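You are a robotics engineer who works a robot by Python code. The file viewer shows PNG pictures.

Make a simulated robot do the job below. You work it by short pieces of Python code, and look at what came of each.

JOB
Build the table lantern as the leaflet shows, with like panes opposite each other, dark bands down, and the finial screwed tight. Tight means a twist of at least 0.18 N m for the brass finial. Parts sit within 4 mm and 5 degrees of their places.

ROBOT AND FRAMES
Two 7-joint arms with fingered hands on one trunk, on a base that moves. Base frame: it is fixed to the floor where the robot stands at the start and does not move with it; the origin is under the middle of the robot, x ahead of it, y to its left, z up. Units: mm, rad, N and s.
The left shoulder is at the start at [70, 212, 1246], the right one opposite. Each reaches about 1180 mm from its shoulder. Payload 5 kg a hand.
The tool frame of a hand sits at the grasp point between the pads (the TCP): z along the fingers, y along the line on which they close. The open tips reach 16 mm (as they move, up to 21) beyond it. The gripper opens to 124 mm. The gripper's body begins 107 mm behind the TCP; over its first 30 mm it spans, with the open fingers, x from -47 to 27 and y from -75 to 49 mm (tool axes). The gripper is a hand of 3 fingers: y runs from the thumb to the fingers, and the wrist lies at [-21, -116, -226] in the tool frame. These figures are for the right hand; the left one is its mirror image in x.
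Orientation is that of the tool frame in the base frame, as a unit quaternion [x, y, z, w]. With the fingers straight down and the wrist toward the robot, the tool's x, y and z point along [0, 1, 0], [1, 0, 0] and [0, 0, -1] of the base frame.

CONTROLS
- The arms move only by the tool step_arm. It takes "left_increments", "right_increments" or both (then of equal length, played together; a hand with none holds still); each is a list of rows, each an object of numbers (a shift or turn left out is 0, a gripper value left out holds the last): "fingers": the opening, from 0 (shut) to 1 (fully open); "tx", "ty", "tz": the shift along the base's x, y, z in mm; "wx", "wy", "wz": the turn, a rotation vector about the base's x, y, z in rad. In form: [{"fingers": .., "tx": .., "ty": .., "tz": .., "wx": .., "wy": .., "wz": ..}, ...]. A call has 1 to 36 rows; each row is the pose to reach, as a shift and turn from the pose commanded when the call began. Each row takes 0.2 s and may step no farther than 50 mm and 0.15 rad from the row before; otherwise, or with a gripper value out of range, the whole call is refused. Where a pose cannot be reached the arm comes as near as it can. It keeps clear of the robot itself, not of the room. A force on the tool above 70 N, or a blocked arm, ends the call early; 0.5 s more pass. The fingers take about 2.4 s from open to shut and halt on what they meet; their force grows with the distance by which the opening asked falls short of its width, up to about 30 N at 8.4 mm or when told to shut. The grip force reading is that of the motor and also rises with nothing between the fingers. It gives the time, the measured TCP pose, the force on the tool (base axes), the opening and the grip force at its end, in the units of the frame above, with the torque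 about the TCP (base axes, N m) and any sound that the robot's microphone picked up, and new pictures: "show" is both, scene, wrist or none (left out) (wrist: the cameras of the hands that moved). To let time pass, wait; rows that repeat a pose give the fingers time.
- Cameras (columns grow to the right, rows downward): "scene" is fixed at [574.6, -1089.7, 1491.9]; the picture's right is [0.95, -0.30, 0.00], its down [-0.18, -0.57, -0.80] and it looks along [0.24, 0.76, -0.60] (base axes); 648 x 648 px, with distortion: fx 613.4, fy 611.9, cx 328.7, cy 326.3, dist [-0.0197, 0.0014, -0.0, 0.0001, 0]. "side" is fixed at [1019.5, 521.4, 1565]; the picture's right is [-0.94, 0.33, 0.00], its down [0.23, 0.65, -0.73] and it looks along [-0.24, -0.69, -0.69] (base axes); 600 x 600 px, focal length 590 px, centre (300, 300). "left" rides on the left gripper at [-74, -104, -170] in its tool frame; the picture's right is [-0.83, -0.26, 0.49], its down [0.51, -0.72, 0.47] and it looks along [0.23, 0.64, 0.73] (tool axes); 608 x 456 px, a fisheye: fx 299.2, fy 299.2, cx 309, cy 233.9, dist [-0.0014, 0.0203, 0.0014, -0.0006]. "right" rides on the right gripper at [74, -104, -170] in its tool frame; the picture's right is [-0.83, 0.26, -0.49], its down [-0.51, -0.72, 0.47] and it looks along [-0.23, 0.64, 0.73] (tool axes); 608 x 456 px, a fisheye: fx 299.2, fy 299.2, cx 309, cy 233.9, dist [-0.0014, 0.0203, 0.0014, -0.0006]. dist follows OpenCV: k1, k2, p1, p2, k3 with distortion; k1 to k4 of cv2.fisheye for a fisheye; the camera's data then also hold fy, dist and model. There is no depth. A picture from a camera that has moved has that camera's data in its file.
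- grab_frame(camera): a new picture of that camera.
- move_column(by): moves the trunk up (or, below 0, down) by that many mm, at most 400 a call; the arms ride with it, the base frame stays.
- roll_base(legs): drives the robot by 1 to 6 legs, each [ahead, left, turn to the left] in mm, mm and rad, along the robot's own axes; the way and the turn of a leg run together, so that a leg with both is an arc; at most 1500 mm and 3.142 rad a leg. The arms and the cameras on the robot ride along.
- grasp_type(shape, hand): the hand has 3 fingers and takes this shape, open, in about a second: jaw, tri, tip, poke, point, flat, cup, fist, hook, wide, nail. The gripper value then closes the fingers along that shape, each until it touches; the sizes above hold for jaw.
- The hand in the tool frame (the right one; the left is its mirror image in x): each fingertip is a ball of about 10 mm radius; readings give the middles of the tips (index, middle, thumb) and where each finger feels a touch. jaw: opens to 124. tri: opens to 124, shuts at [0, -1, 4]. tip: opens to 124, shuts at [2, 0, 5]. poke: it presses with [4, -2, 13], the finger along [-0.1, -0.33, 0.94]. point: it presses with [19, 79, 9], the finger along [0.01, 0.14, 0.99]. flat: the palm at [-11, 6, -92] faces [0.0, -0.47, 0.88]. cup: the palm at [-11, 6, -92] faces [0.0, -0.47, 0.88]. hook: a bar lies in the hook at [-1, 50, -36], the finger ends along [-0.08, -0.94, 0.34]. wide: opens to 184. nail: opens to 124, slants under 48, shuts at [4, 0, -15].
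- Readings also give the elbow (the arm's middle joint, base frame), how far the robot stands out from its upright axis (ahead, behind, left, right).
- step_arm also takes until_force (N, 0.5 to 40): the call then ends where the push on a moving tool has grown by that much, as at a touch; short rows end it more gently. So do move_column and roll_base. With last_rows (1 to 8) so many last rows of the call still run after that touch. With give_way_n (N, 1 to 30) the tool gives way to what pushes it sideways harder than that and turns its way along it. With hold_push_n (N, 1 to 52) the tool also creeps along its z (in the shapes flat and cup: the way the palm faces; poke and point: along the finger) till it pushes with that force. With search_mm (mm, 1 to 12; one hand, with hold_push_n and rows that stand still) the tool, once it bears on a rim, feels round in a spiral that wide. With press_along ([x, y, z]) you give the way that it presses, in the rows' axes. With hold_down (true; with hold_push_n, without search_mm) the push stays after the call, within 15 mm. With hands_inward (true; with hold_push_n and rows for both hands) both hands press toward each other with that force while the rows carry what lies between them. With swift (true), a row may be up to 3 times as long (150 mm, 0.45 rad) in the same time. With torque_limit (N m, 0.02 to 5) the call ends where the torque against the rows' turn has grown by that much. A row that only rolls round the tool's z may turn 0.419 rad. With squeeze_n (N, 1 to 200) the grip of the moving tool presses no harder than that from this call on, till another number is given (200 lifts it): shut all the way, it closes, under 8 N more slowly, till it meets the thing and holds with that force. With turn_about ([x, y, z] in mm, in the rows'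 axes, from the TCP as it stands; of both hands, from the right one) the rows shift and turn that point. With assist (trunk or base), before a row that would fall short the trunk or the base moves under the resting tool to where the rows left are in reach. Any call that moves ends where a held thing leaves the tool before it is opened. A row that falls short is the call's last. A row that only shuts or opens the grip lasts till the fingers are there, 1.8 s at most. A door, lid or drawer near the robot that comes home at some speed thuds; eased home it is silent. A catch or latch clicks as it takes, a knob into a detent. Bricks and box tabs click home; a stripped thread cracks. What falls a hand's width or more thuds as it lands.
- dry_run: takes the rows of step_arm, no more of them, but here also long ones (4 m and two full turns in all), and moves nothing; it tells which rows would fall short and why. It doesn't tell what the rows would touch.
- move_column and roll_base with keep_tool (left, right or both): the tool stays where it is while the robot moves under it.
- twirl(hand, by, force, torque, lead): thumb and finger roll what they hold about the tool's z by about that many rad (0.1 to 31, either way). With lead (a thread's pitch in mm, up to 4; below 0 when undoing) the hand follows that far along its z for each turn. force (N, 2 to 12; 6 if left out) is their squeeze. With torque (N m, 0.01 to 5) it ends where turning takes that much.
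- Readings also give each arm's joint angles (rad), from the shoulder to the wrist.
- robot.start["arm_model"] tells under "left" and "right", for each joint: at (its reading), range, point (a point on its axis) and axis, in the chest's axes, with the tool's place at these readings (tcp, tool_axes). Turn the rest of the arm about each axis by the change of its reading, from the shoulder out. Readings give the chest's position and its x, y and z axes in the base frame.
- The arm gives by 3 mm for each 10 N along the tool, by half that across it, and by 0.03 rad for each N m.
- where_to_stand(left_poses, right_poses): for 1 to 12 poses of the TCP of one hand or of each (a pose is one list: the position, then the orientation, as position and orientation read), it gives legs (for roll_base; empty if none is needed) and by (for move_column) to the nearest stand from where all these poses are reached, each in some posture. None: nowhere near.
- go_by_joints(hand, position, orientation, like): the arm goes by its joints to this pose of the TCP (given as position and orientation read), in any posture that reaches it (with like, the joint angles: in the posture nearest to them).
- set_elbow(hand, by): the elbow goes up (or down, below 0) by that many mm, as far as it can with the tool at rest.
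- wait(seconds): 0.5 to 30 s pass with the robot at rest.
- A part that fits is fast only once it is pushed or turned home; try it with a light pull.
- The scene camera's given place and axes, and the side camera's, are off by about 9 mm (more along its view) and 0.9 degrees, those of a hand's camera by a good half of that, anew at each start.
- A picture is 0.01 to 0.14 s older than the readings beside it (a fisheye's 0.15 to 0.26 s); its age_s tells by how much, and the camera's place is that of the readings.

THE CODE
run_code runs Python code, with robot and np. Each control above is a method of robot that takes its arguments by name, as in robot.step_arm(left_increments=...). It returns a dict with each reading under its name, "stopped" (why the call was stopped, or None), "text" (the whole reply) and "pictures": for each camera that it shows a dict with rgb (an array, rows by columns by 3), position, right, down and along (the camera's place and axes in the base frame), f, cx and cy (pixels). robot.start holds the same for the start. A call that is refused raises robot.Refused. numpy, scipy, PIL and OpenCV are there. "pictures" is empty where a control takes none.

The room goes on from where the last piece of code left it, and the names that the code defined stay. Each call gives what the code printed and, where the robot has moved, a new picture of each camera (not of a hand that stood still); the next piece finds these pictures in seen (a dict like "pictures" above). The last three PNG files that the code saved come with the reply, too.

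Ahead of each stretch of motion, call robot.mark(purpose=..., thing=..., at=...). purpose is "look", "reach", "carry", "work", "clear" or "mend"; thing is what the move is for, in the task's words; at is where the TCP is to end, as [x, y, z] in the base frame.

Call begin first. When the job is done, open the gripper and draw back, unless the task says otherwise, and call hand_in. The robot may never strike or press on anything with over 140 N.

Request:
begin()

```text
The code runs in /workdir/runs/start0.
t: 0.0
left_position: [655.0, 114.1, 1071.8]
left_orientation: [0.707, 0.707, 0.0, 0.0]
left_ft_force: [0.0, 0.2, 0.4]
left_ft_torque: [0.01, -0.01, -0.01]
left_opening: 123.7
left_grasp_force: 0.1
left_shape: jaw
left_fingertips: [[-9.3, 71.1, 3.6], [16.3, 70.4, 5.3], [-0.4, -72.1, 2.7]]
left_joint angles: [1.422, 0.621, -0.71, 2.211, 0.726, -1.939, 0.977]
left_elbow: [415.6, 473.7, 1038.2]
right_position: [558.2, -504.9, 1066.4]
right_orientation: [0.707, 0.707, 0.0, 0.001]
right_ft_force: [0.1, -0.2, -0.6]
right_ft_torque: [0.04, 0.01, -0.01]
right_opening: 123.8
right_grasp_force: 0.0
right_shape: jaw
right_fingertips: [[8.7, 71.3, 4.4], [-16.2, 72.2, 4.6], [-0.3, -72.0, 3.0]]
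right_joint angles: [0.321, 2.56, -0.524, 2.182, 0.84, 0.026, 1.541]
right_elbow: [156.4, -490.7, 1631.3]
trunk travel left (down, up): [-440.0, 123.0]
robot x, y, heading: [-0.1, -1.2, 0.002]
stands out: [751.0, 260.0, 564.0, 598.0]
chest position: [51.6, 0.6, 1256.0]
chest axes: [[0.8943, 0.0, -0.4475], [0.0, 1.0, 0.0], [0.4475, 0.0, 0.8943]]
at 0 s; pictures: scene, right, left, side
```

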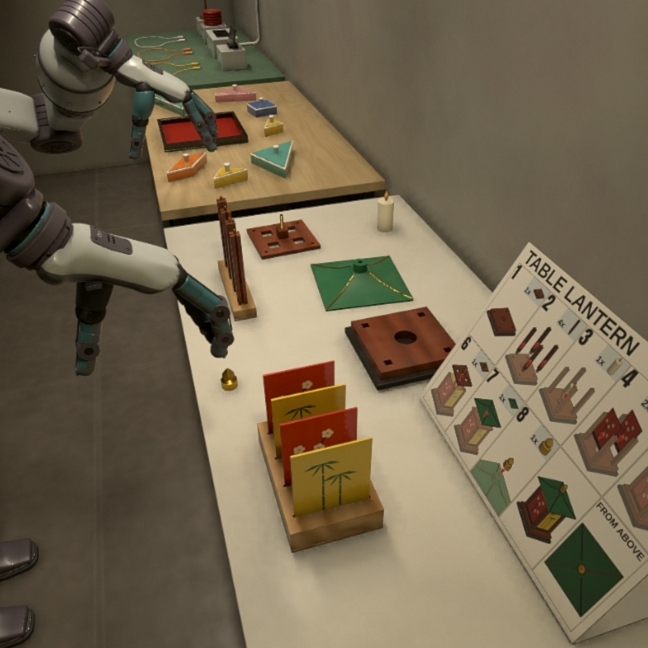

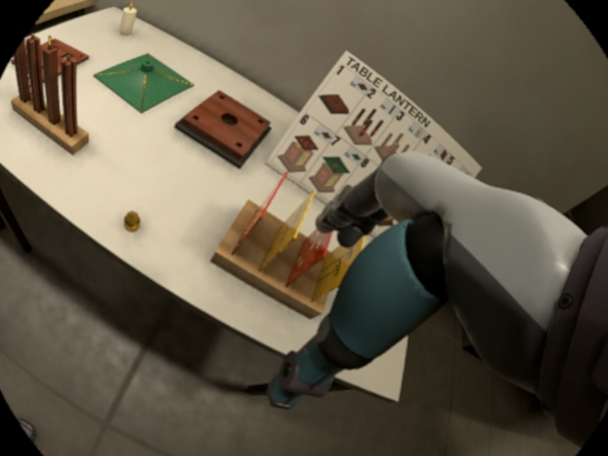

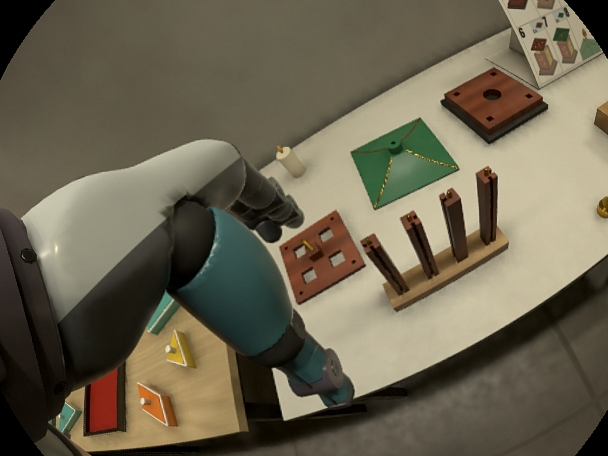

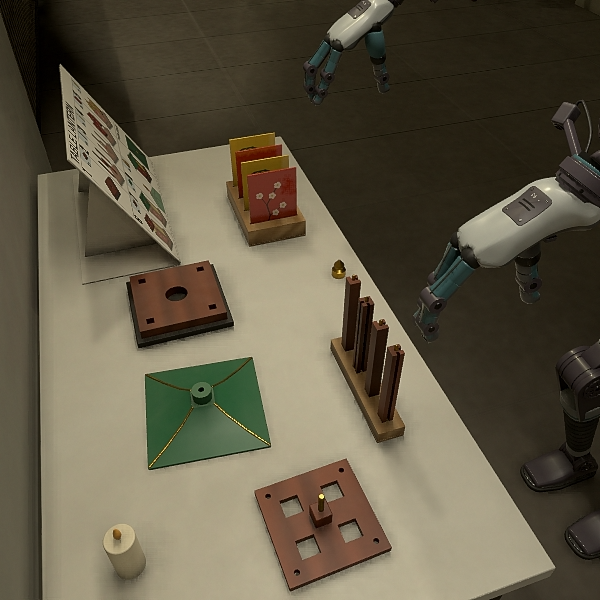

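```python
from PIL import Image
import cv2, json
S=robot.start
print(S.keys())
P=S['pictures']
for k,v in P.items():
    print(k,{a:(b if a!='rgb' else b.shape) for a,b in v.items()})
def crop(img,box,s,name):
    im=Image.fromarray(img).crop(box)
    im=im.resize((int(im.width*s),int(im.height*s)),Image.LANCZOS)
    im.save(name)
crop(P['scene']['rgb'],(410,230,648,648),3.2,'a.png')
crop(P['right']['rgb'],(250,40,500,230),5,'b.png')
crop(P['side']['rgb'],(90,230,450,600),3,'c.png')
print(json.dumps(S['arm_model'],default=str))
```

```text
dict_keys(['stopped', 'text', 't', 'left_position', 'left_orientation', 'left_ft_force', 'left_ft_torque', 'left_opening', 'left_grasp_force', 'left_shape', 'left_fingertips', 'left_joint angles', 'left_elbow', 'right_position', 'right_orientation', 'right_ft_force', 'right_ft_torque', 'right_opening', 'right_grasp_force', 'right_shape', 'right_fingertips', 'right_joint angles', 'right_elbow', 'trunk travel left (down, up)', 'robot x, y, heading', 'stands out', 'chest position', 'chest axes', 'pictures', 'arm_model'])
scene {'position': array([  574.6, -1089.7,  1491.9]), 'right': array([ 0.9531, -0.3027,  0.    ]), 'down': array([-0.1816, -0.5716, -0.8002]), 'along': array([ 0.2422,  0.7626, -0.5998]), 'f': 613.4, 'cx': 328.7, 'cy': 326.3, 'fy': 611.9, 'dist': array([-0.0197,  0.0014, -0.    ,  0.0001,  0.    ]), 'model': 'radial', 'age_s': 0.102, 'rgb': (648, 648, 3)}
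right {'position': array([ 456.2, -432.9, 1236.3]), 'right': array([ 0.2596, -0.8304,  0.4931]), 'down': array([-0.7216, -0.506 , -0.4723]), 'along': array([ 0.6417, -0.2332, -0.7306]), 'f': 299.2, 'cx': 309.0, 'cy': 233.9, 'fy': 299.2, 'dist': array([-0.0014,  0.0203,  0.0014, -0.0006]), 'model': 'fisheye', 'age_s': 0.233, 'rgb': (456, 608, 3)}
left {'position': array([ 551.1,   40.5, 1243. ]), 'right': array([-0.2616, -0.8302, -0.4924]), 'down': array([-0.7219,  0.5069, -0.4711]), 'along': array([ 0.6407,  0.2321, -0.7319]), 'f': 299.2, 'cx': 309.0, 'cy': 233.9, 'fy': 299.2, 'dist': array([-0.0014,  0.0203,  0.0014, -0.0006]), 'model': 'fisheye', 'age_s': 0.169, 'rgb': (456, 608, 3)}
side {'position': array([1019.5,  521.4, 1565. ]), 'right': array([-0.9435,  0.3312,  0.    ]), 'down': array([ 0.2271,  0.6468, -0.7281]), 'along': array([-0.2412, -0.687 , -0.6855]), 'f': 590.1, 'cx': 300.0, 'cy': 300.0, 'age_s': 0.094, 'rgb': (600, 600, 3)}
{"left": {"at": [1.42192, 0.62116, -0.71087, 2.21116, 0.72676, -1.93836, 0.97669], "range": [[-1.15192, 2.96706], [-0.40143, 2.56563], [-2.56563, 2.56563], [0.03491, 2.51327], [-2.86234, 2.86234], [-2.00713, 2.00713], [-3.00197, 3.00197]], "point": [[20.0, 127.9, 0.0], [20.0, 211.7, 0.0], [135.4, 295.3, -17.3], [422.2, 471.1, -32.8], [443.2, 367.2, 67.3], [416.4, 135.0, 255.8], [465.7, 135.0, 231.3]], "axis": [[0.0, -1.0, 0.0], [0.1483, 0.0, 0.9889], [-0.8042, -0.582, 0.1206], [0.3394, -0.6162, -0.7107], [0.0893, 0.7732, -0.6278], [-0.3686, -0.5599, -0.742], [-0.8956, -0.0001, 0.4449]], "slides": [false, false, false, false, false, false, false], "tcp": [620.9, 113.7, 105.9], "tool_axes": [[-0.0001, 1.0, -0.0001], [0.8943, 0.0001, 0.4475], [0.4475, 0.0, -0.8943]]}, "right": {"at": [0.32166, 2.56005, -0.52377, 2.18184, 0.83933, 0.0267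, 1.54095], "range": [[-1.15192, 2.96706], [-0.40143, 2.56563], [-2.56563, 2.56563], [0.03491, 2.51327], [-2.86234, 2.86234], [-2.00713, 2.00713], [-3.00197, 3.00197]], "point": [[20.0, -128.0, 0.0], [20.0, -211.7, 0.0], [-17.9, -290.6, 113.8], [-73.8, -489.6, 379.7], [63.7, -518.2, 340.5], [332.7, -526.3, 207.2], [382.0, -526.3, 182.8]], "axis": [[0.0, -1.0, 0.0], [-0.9487, 0.0, -0.3161], [-0.2642, -0.5494, 0.7927], [0.3241, 0.7236, 0.6094], [0.8956, -0.0272, -0.444], [0.4433, -0.03, 0.8959], [0.8963, -0.0005, -0.4435]], "slides": [false, false, false, false, false, false, false], "tcp": [537.4, -505.1, 57.7], "tool_axes": [[0.0005, 1.0, -0.0001], [0.8936, -0.0004, 0.4489], [0.4489, -0.0003, -0.8936]]}}
at 0 s; pictures: a.png, b.png, c.png
```

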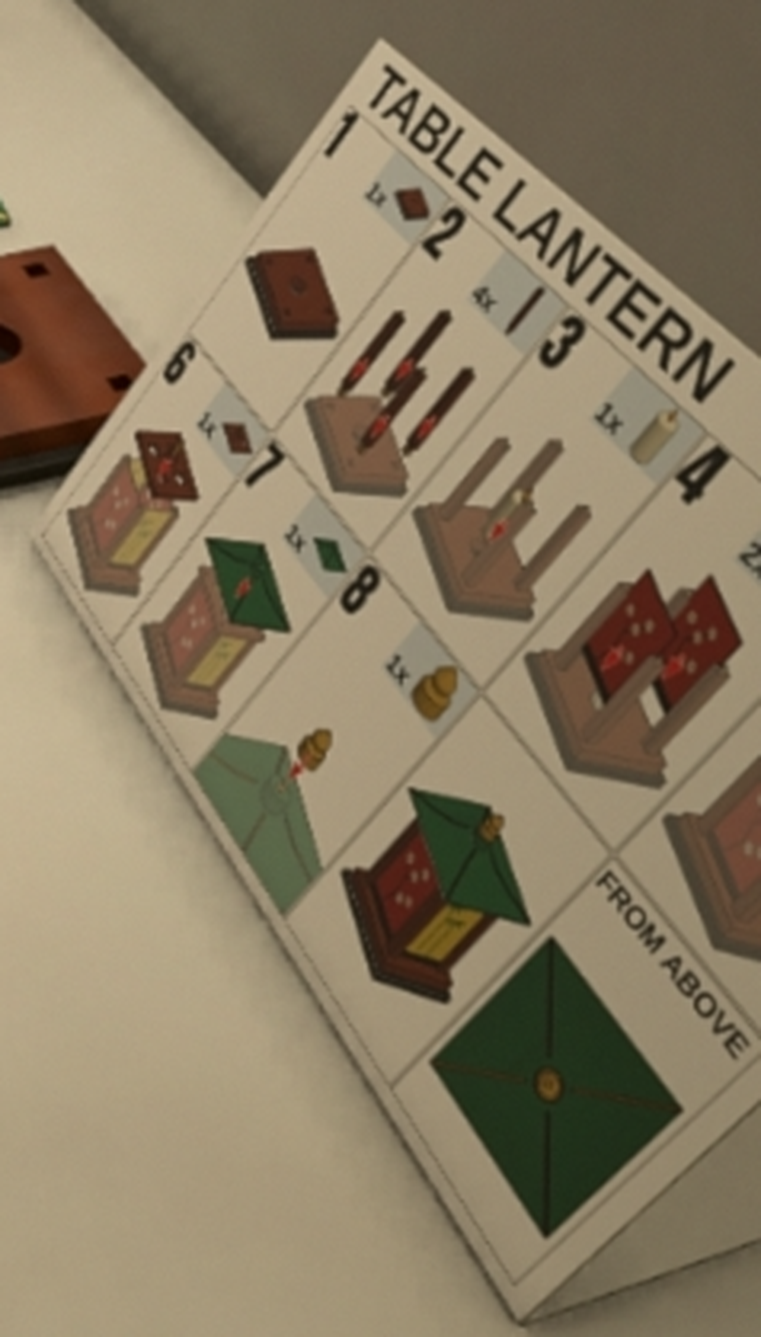

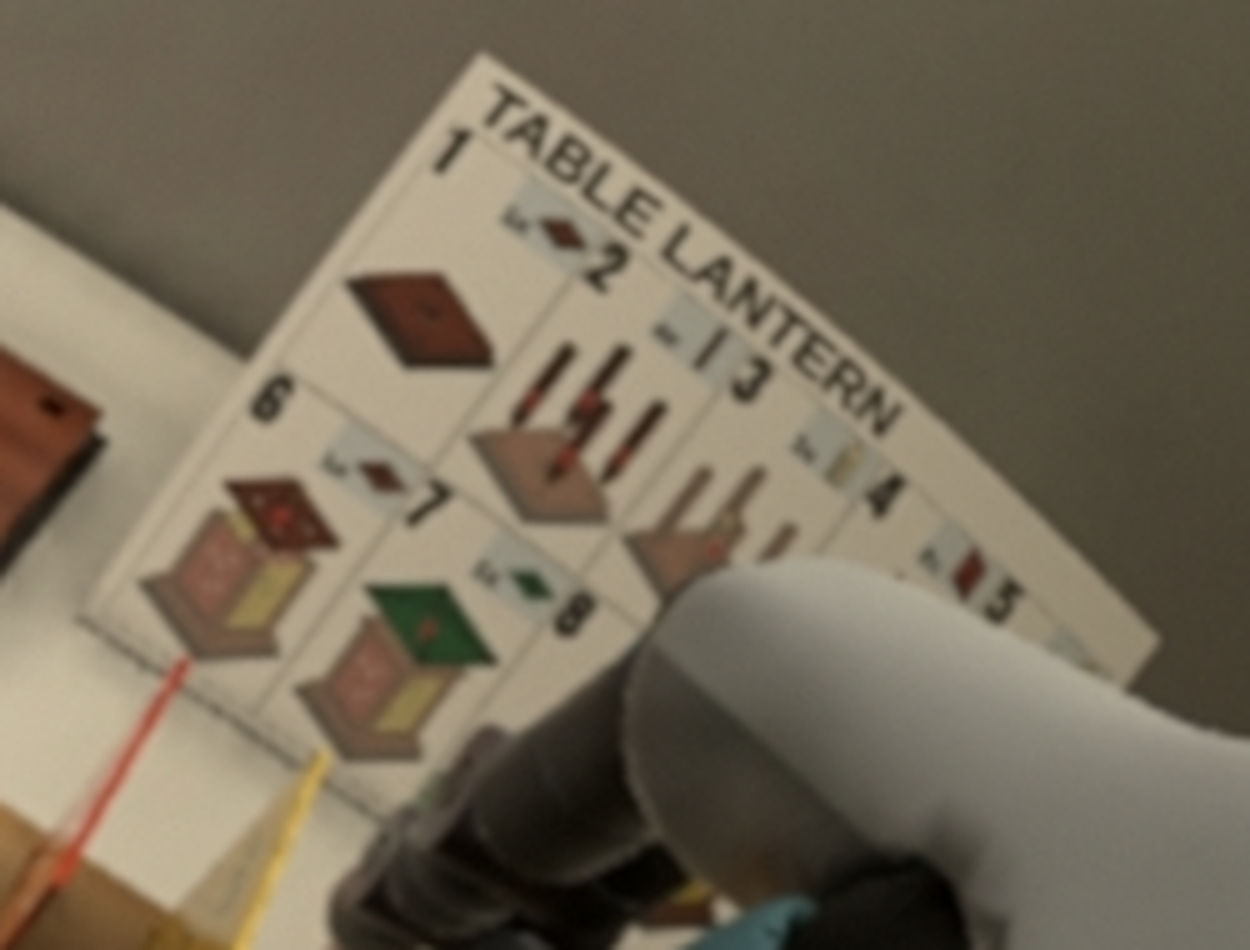

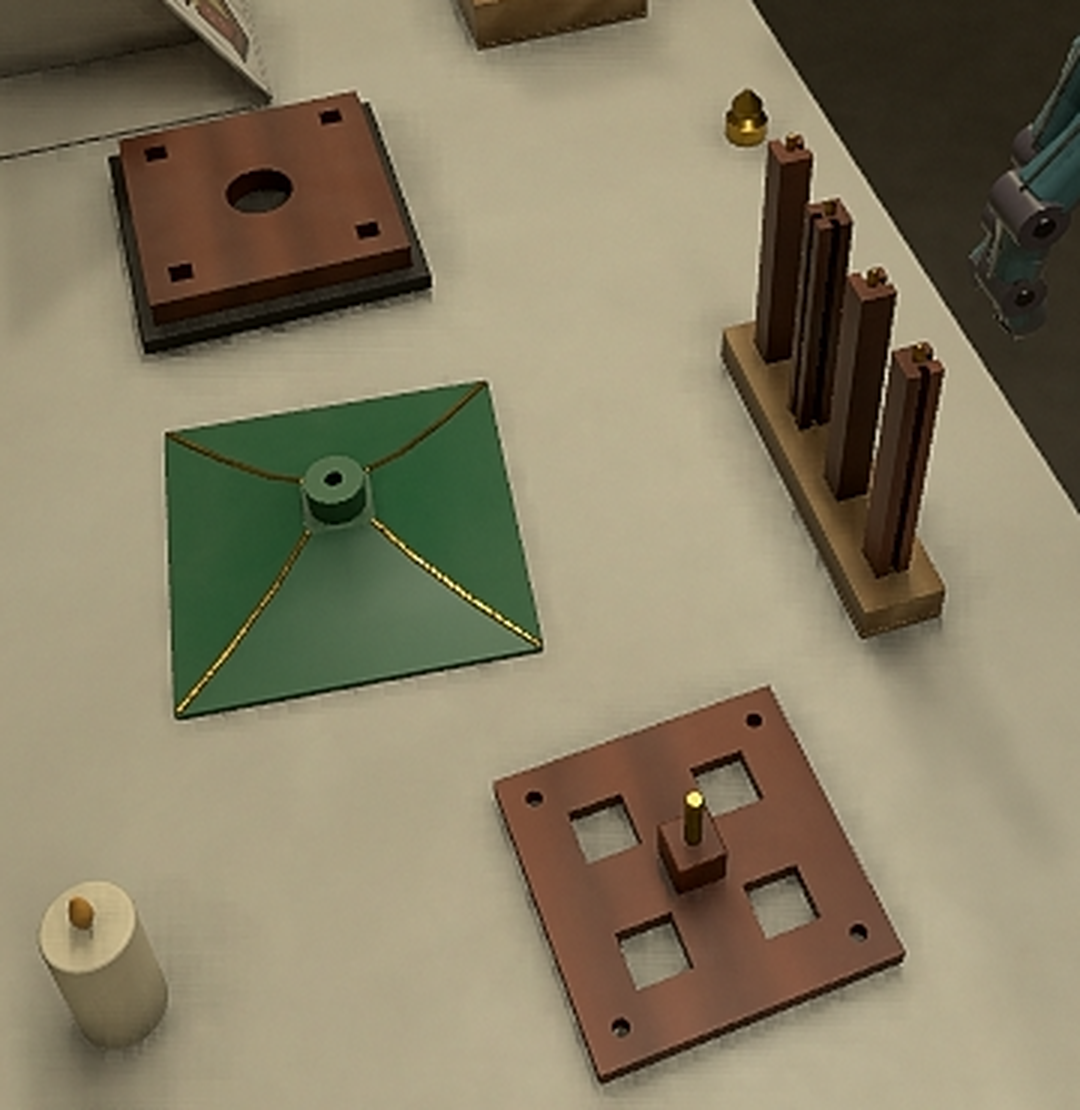

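```python
def grab(cam,n=6):
    acc=None
    for i in range(n):
        r=robot.grab_frame(camera=cam)
        p=r['pictures'][cam]
        acc=p['rgb'].astype(float) if acc is None else acc+p['rgb']
    q=dict(p); q['rgb']=np.clip(acc/n+0.5,0,255).astype(np.uint8); q['f32']=acc/n
    return q
V0={c:grab(c,8) for c in ['scene','side','left','right']}
def crop(img,box,s,name,gamma=1.0,grid=0):
    from PIL import ImageDraw
    if isinstance(img,dict): img=img['rgb']
    a=(255*(img/255.)**gamma).astype(np.uint8)
    im=Image.fromarray(a).crop(box)
    im=im.resize((int(im.width*s),int(im.height*s)),Image.BICUBIC)
    if grid:
        d=ImageDraw.Draw(im)
        for x in range((box[0]//grid+1)*grid,box[2],grid):
            X=(x-box[0]+0.5)*s
            d.line([(X,0),(X,8)],fill=(0,255,255)); d.text((X+2,8),str(x),fill=(0,255,255))
        for y in range((box[1]//grid+1)*grid,box[3],grid):
            Y=(y-box[1]+0.5)*s
            d.line([(0,Y),(8,Y)],fill=(0,255,255)); d.text((10,Y-5),str(y),fill=(0,255,255))
    if name: im.save(name)
    return im
crop(V0['side'],(320,255,420,450),7,'a.png',0.7)
crop(V0['left'],(350,150,520,320),7,'b.png',0.7)
crop(V0['scene'],(240,350,400,560),6,'c.png',0.8)
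print(robot.grab_frame(camera='side')['t'] if 't' in robot.grab_frame(camera='side') else robot.grab_frame(camera='side').keys())
```

```text
dict_keys(['stopped', 'text', 'taken', 'pictures'])
at 0 s; pictures: a.png, b.png, c.png
```

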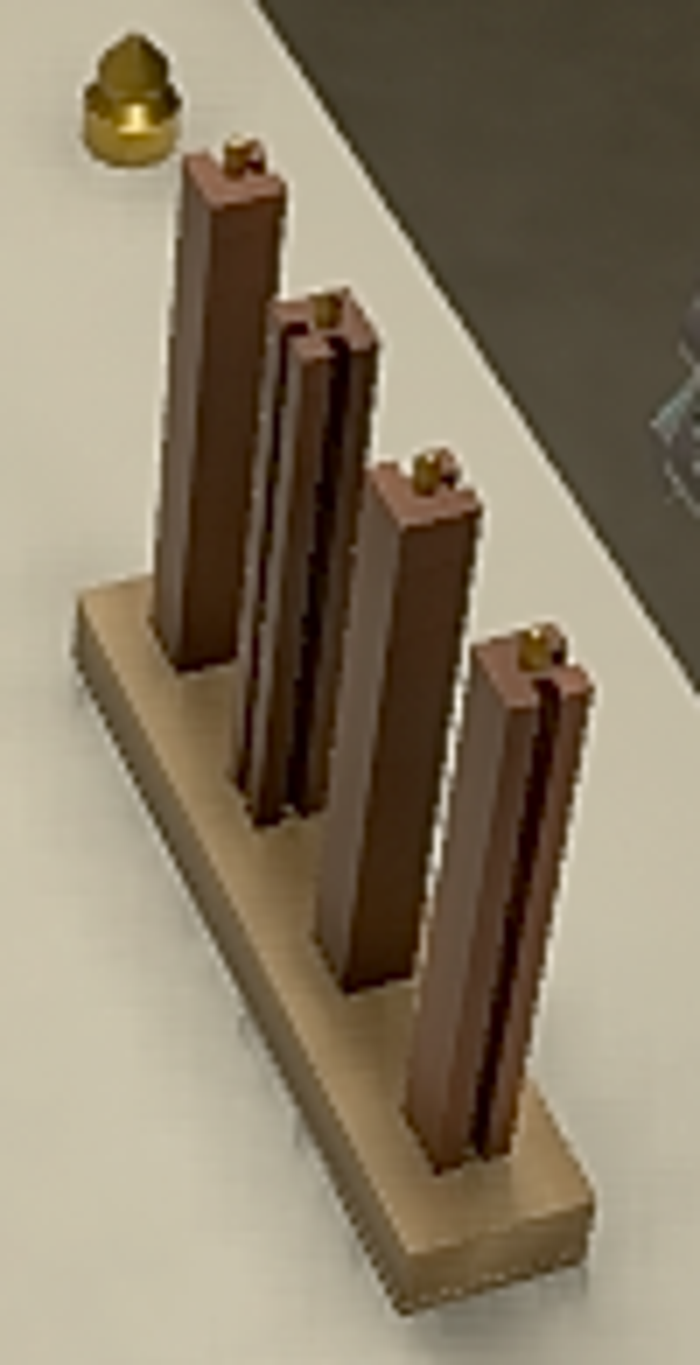

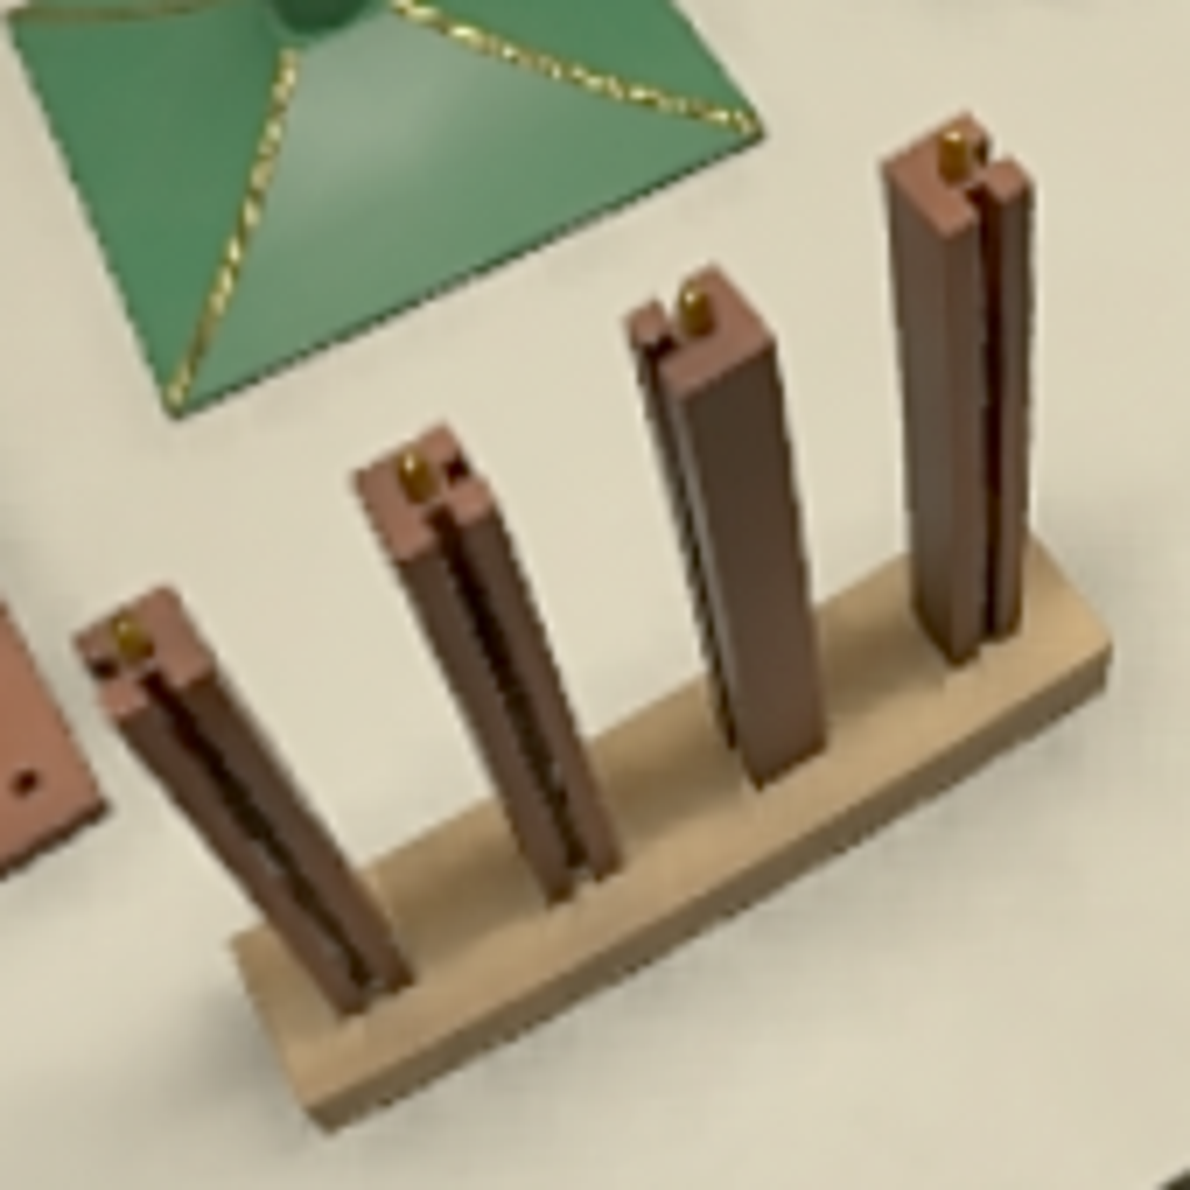

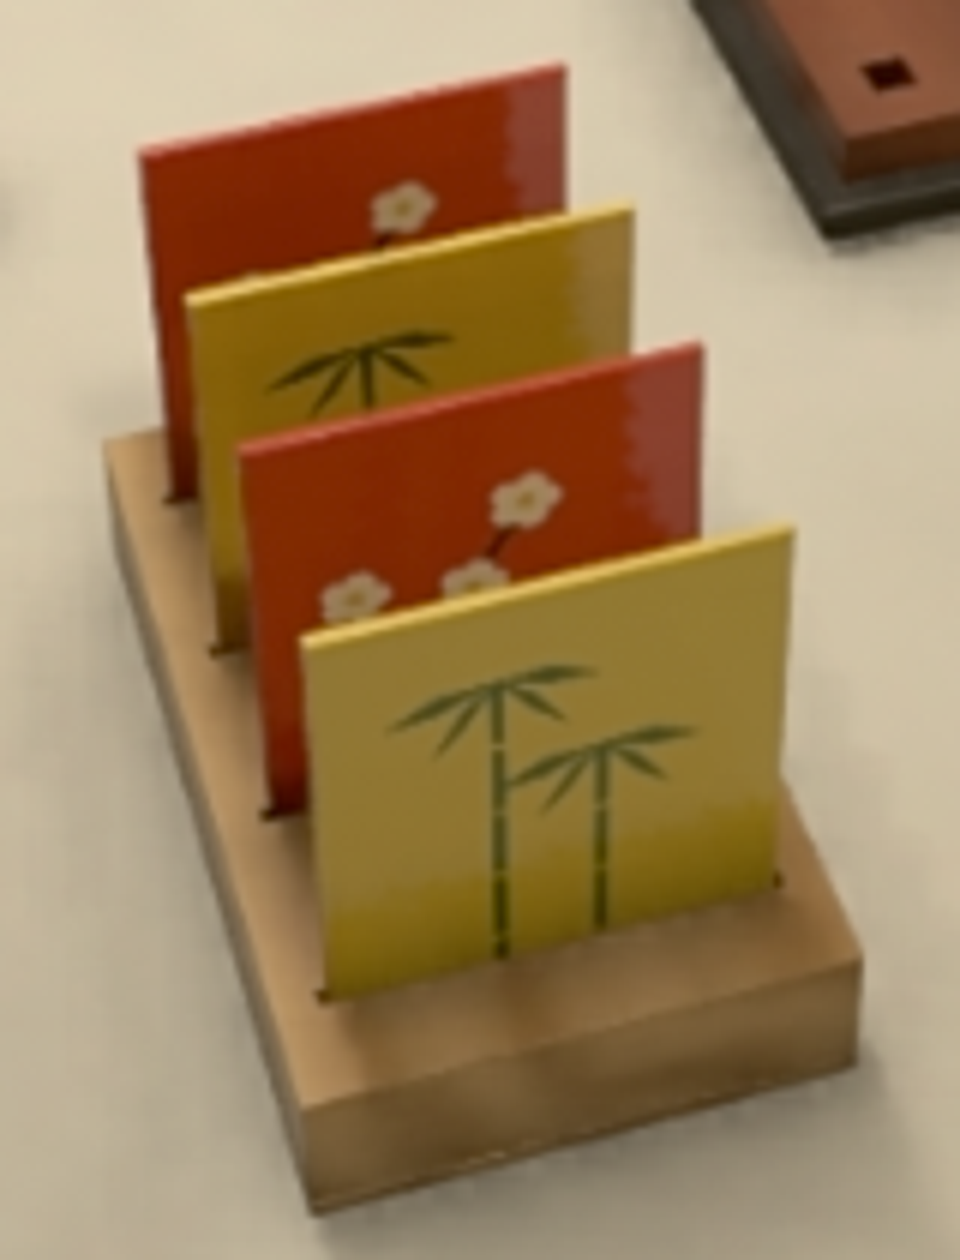

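```python
from scipy.spatial.transform import Rotation as Rot
from scipy.optimize import least_squares
def camR(c): 
    R=np.array([c['right'],c['down'],c['along']],float)
    u,_,vt=np.linalg.svd(R); return u@vt
def proj(c,X):
    X=np.atleast_2d(np.array(X,float))
    R=c['R'] if 'R' in c else camR(c)
    p=(X-c['position'])@R.T
    fx=c['f']; fy=c.get('fy',fx); m=c.get('model')
    if m=='fisheye':
        r=np.hypot(p[:,0],p[:,1]); th=np.arctan2(r,p[:,2]); k=c['dist']
        d=th*(1+k[0]*th**2+k[1]*th**4+k[2]*th**6+k[3]*th**8)
        x=p[:,0]/np.maximum(r,1e-9)*d; y=p[:,1]/np.maximum(r,1e-9)*d
    else:
        x=p[:,0]/p[:,2]; y=p[:,1]/p[:,2]
        if m=='radial':
            k1,k2,p1,p2,k3=c['dist']; r2=x*x+y*y; g=1+k1*r2+k2*r2**2+k3*r2**3
            x,y=x*g+2*p1*x*y+p2*(r2+2*x*x), y*g+p1*(r2+2*y*y)+2*p2*x*y
    return np.c_[fx*x+c['cx'],fy*y+c['cy']]
def ray(c,uv):
    R=c['R'] if 'R' in c else camR(c)
    fx=c['f']; fy=c.get('fy',fx); m=c.get('model')
    x=(uv[0]-c['cx'])/fx; y=(uv[1]-c['cy'])/fy
    if m=='fisheye':
        d=np.hypot(x,y); th=d; k=c['dist']
        for i in range(30): th=d/(1+k[0]*th**2+k[1]*th**4+k[2]*th**6+k[3]*th**8)
        v=np.array([x/max(d,1e-9)*np.sin(th),y/max(d,1e-9)*np.sin(th),np.cos(th)])
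    else:
        x0,y0=x,y
        if m=='radial':
            k1,k2,p1,p2,k3=c['dist']
            for i in range(20):
                r2=x*x+y*y; g=1+k1*r2+k2*r2**2+k3*r2**3
                x,y=(x0-2*p1*x*y-p2*(r2+2*x*x))/g,(y0-p1*(r2+2*y*y)-2*p2*x*y)/g
        v=np.array([x,y,1.]); v/=np.linalg.norm(v)
    return R.T@v
def onz(c,uv,z):
    d=ray(c,uv); o=np.array(c['position']); return o+d*(z-o[2])/d[2]
def tri(obs):
    A=np.zeros((3,3)); b=np.zeros(3)
    for c,uv in obs:
        d=ray(c,uv); M=np.eye(3)-np.outer(d,d); A+=M; b+=M@c['position']
    return np.linalg.solve(A,b)
np.set_printoptions(precision=2,suppress=True,linewidth=160)
crop(V0['side'],(115,250,245,360),9,'a.png',0.7,10)
crop(V0['scene'],(335,295,465,400),9,'b.png',0.7,10)
crop(V0['left'],(435,55,560,150),9,'c.png',0.7,10)
```

```text
at 0 s; pictures: a.png, b.png, c.png
```

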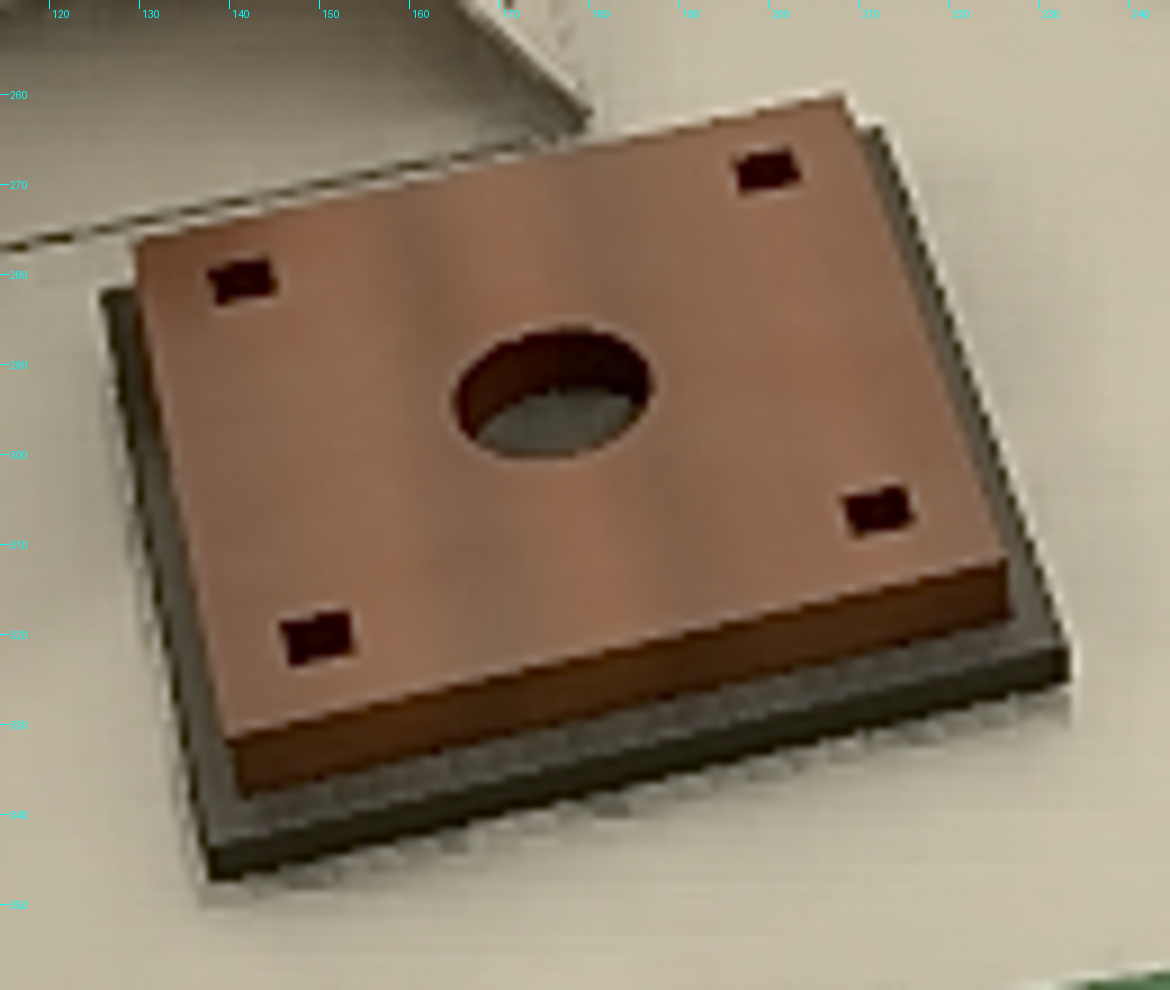

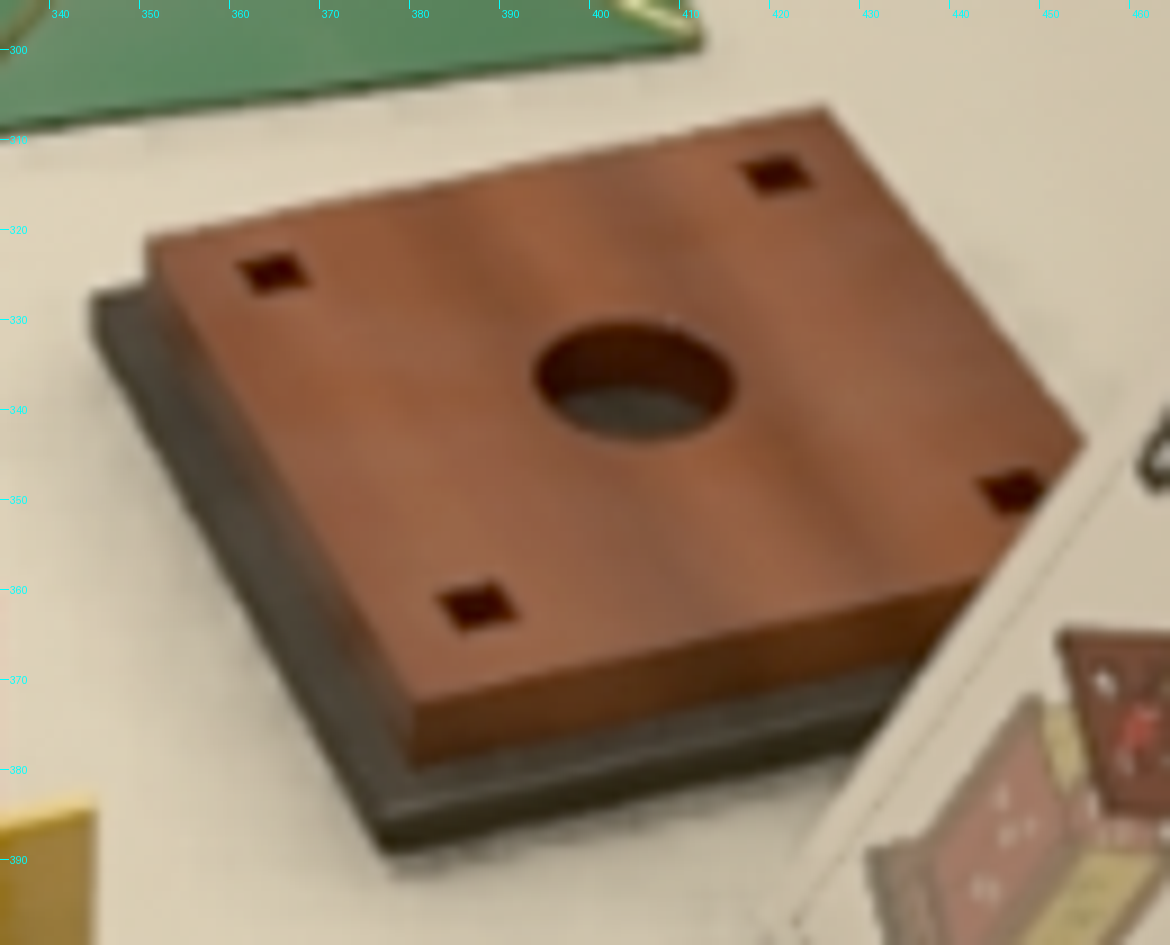

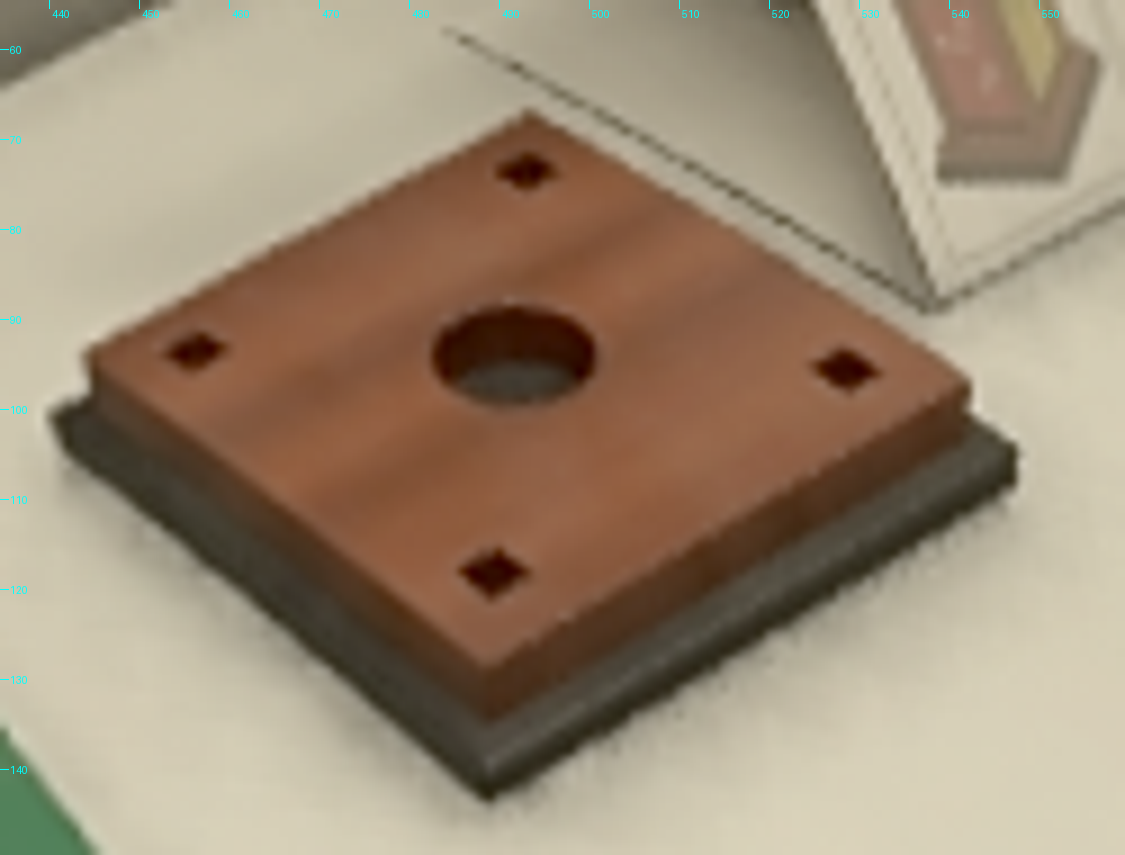

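```python
crop(V0['side'],(245,450,400,600),8,'a.png',0.7,10)
crop(V0['scene'],(205,185,420,325),6,'b.png',0.7,10)
crop(V0['left'],(265,110,470,315),6,'c.png',0.7,10)
```

```text
at 0 s; pictures: a.png, b.png, c.png
```

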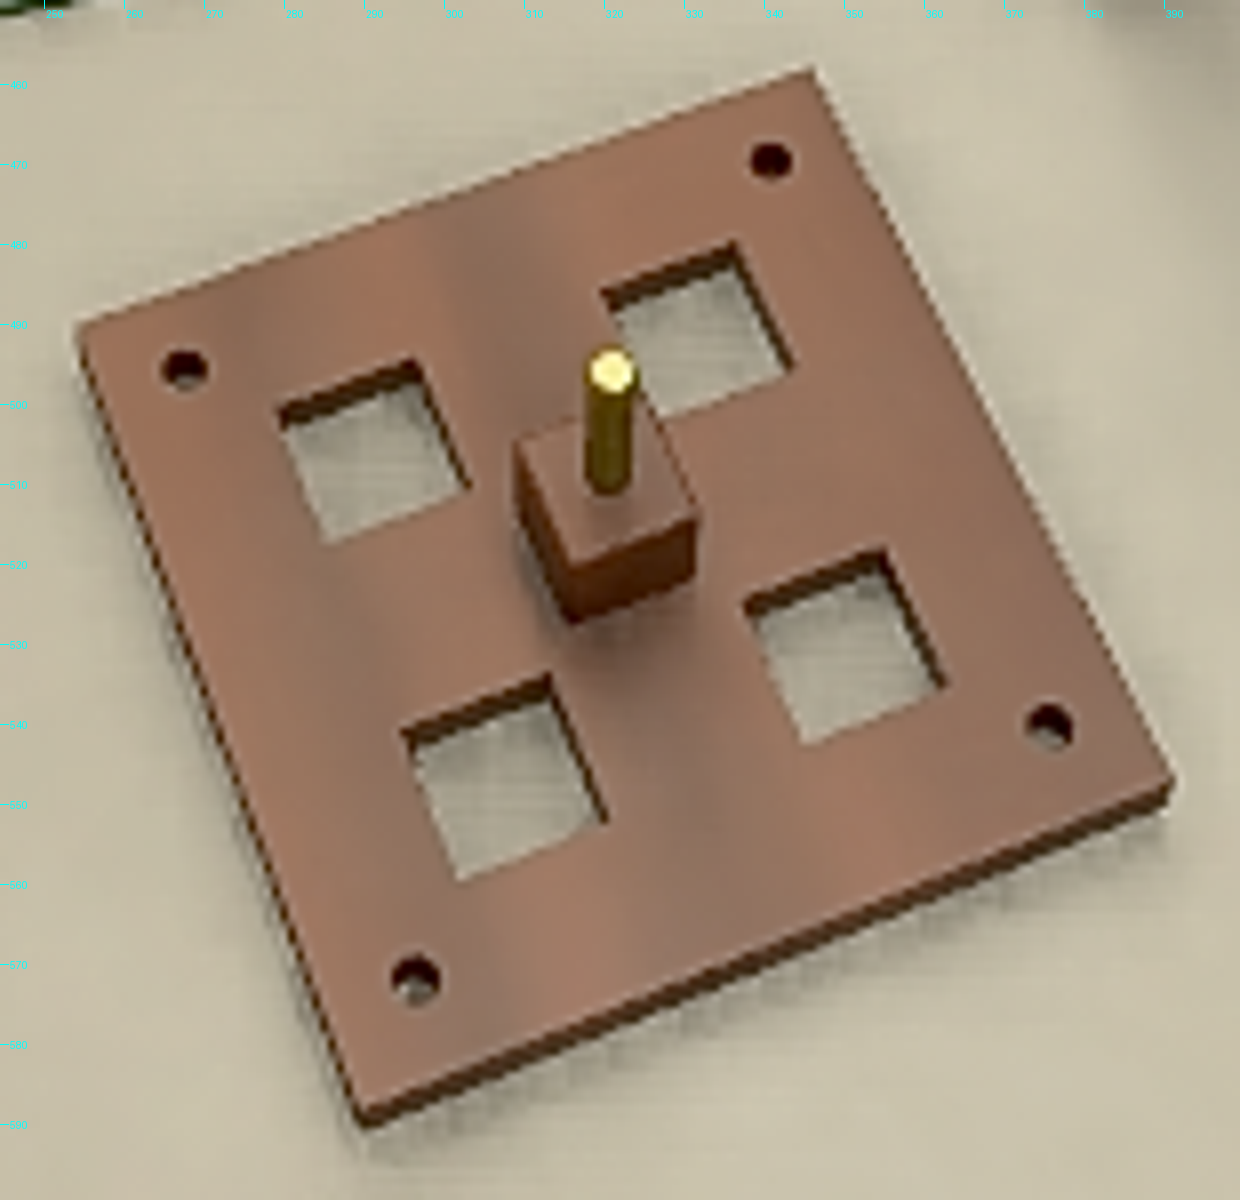

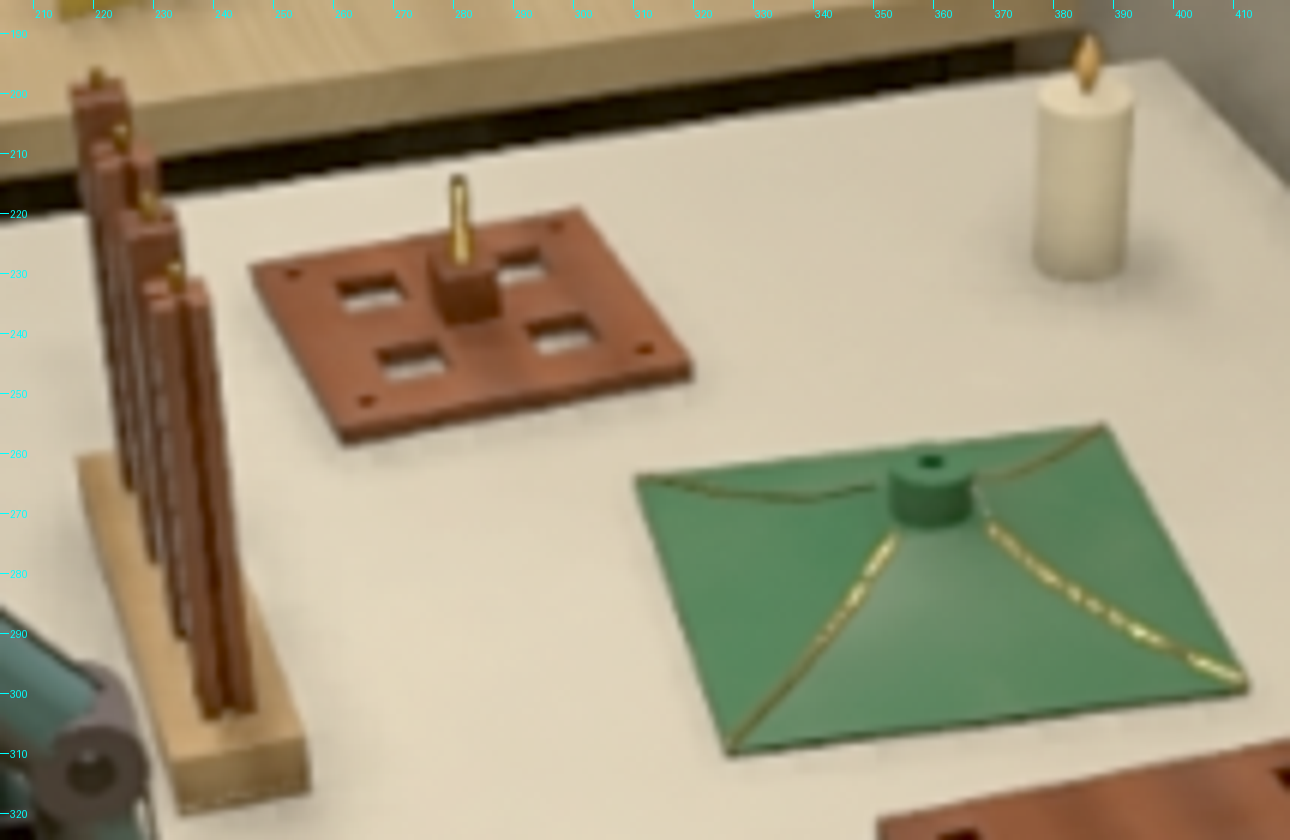

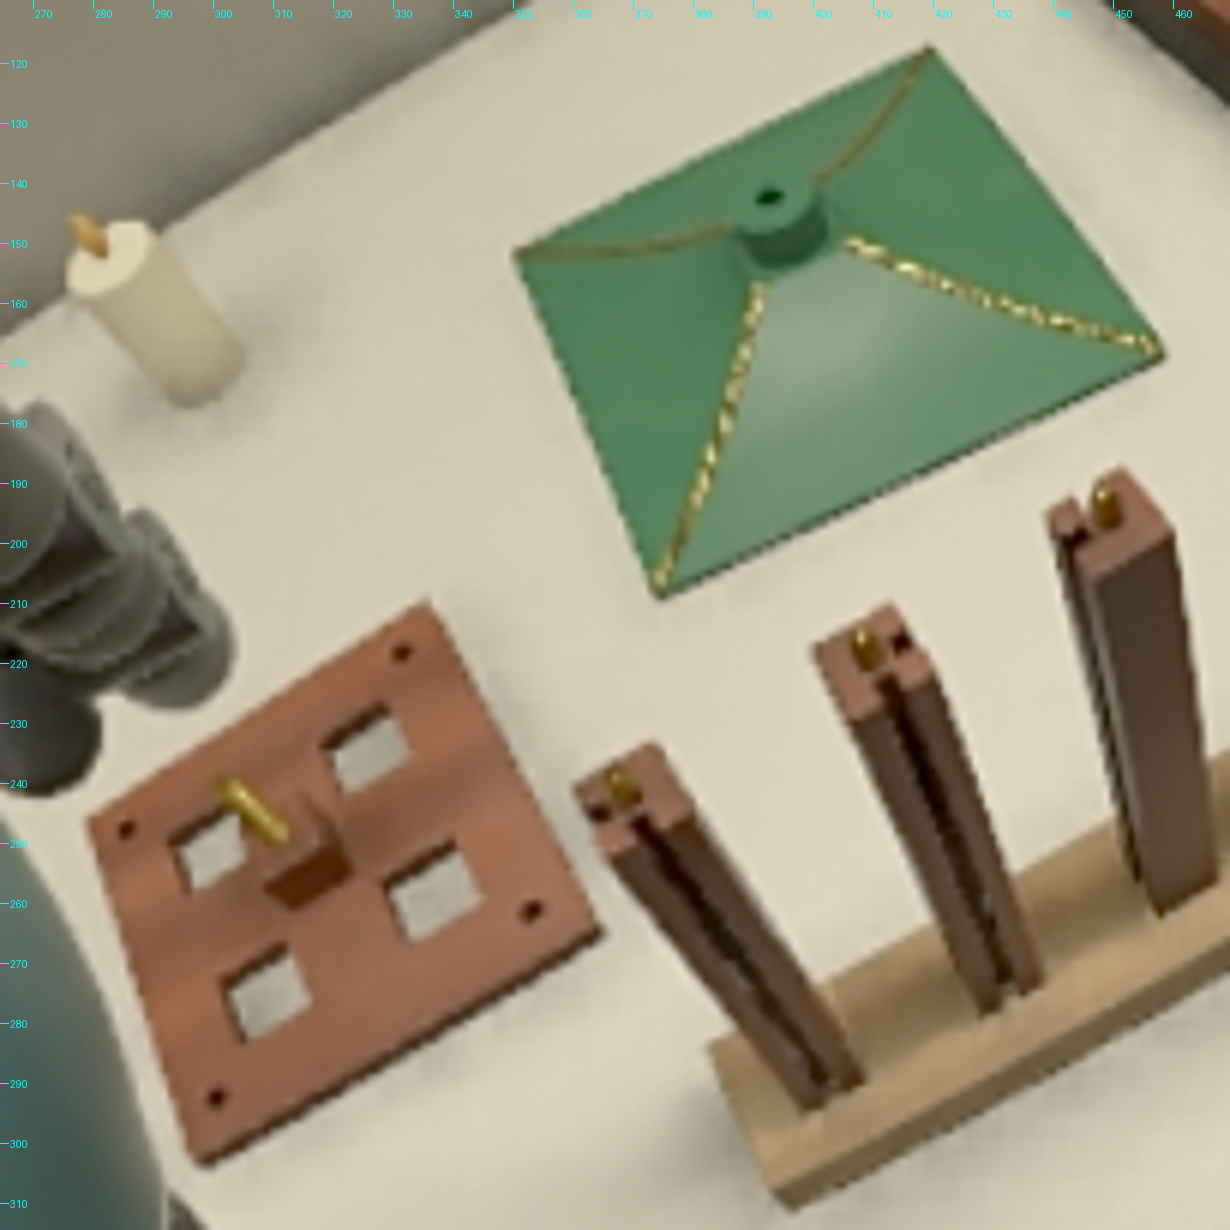

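```python
crop(V0['right'],(0,0,280,175),5,'a.png',0.7,10)
crop(V0['right'],(110,160,370,330),5,'b.png',0.7,10)
crop(V0['side'],(215,120,360,290),7,'c.png',0.7,10)
```

```text
at 0 s; pictures: a.png, b.png, c.png
```

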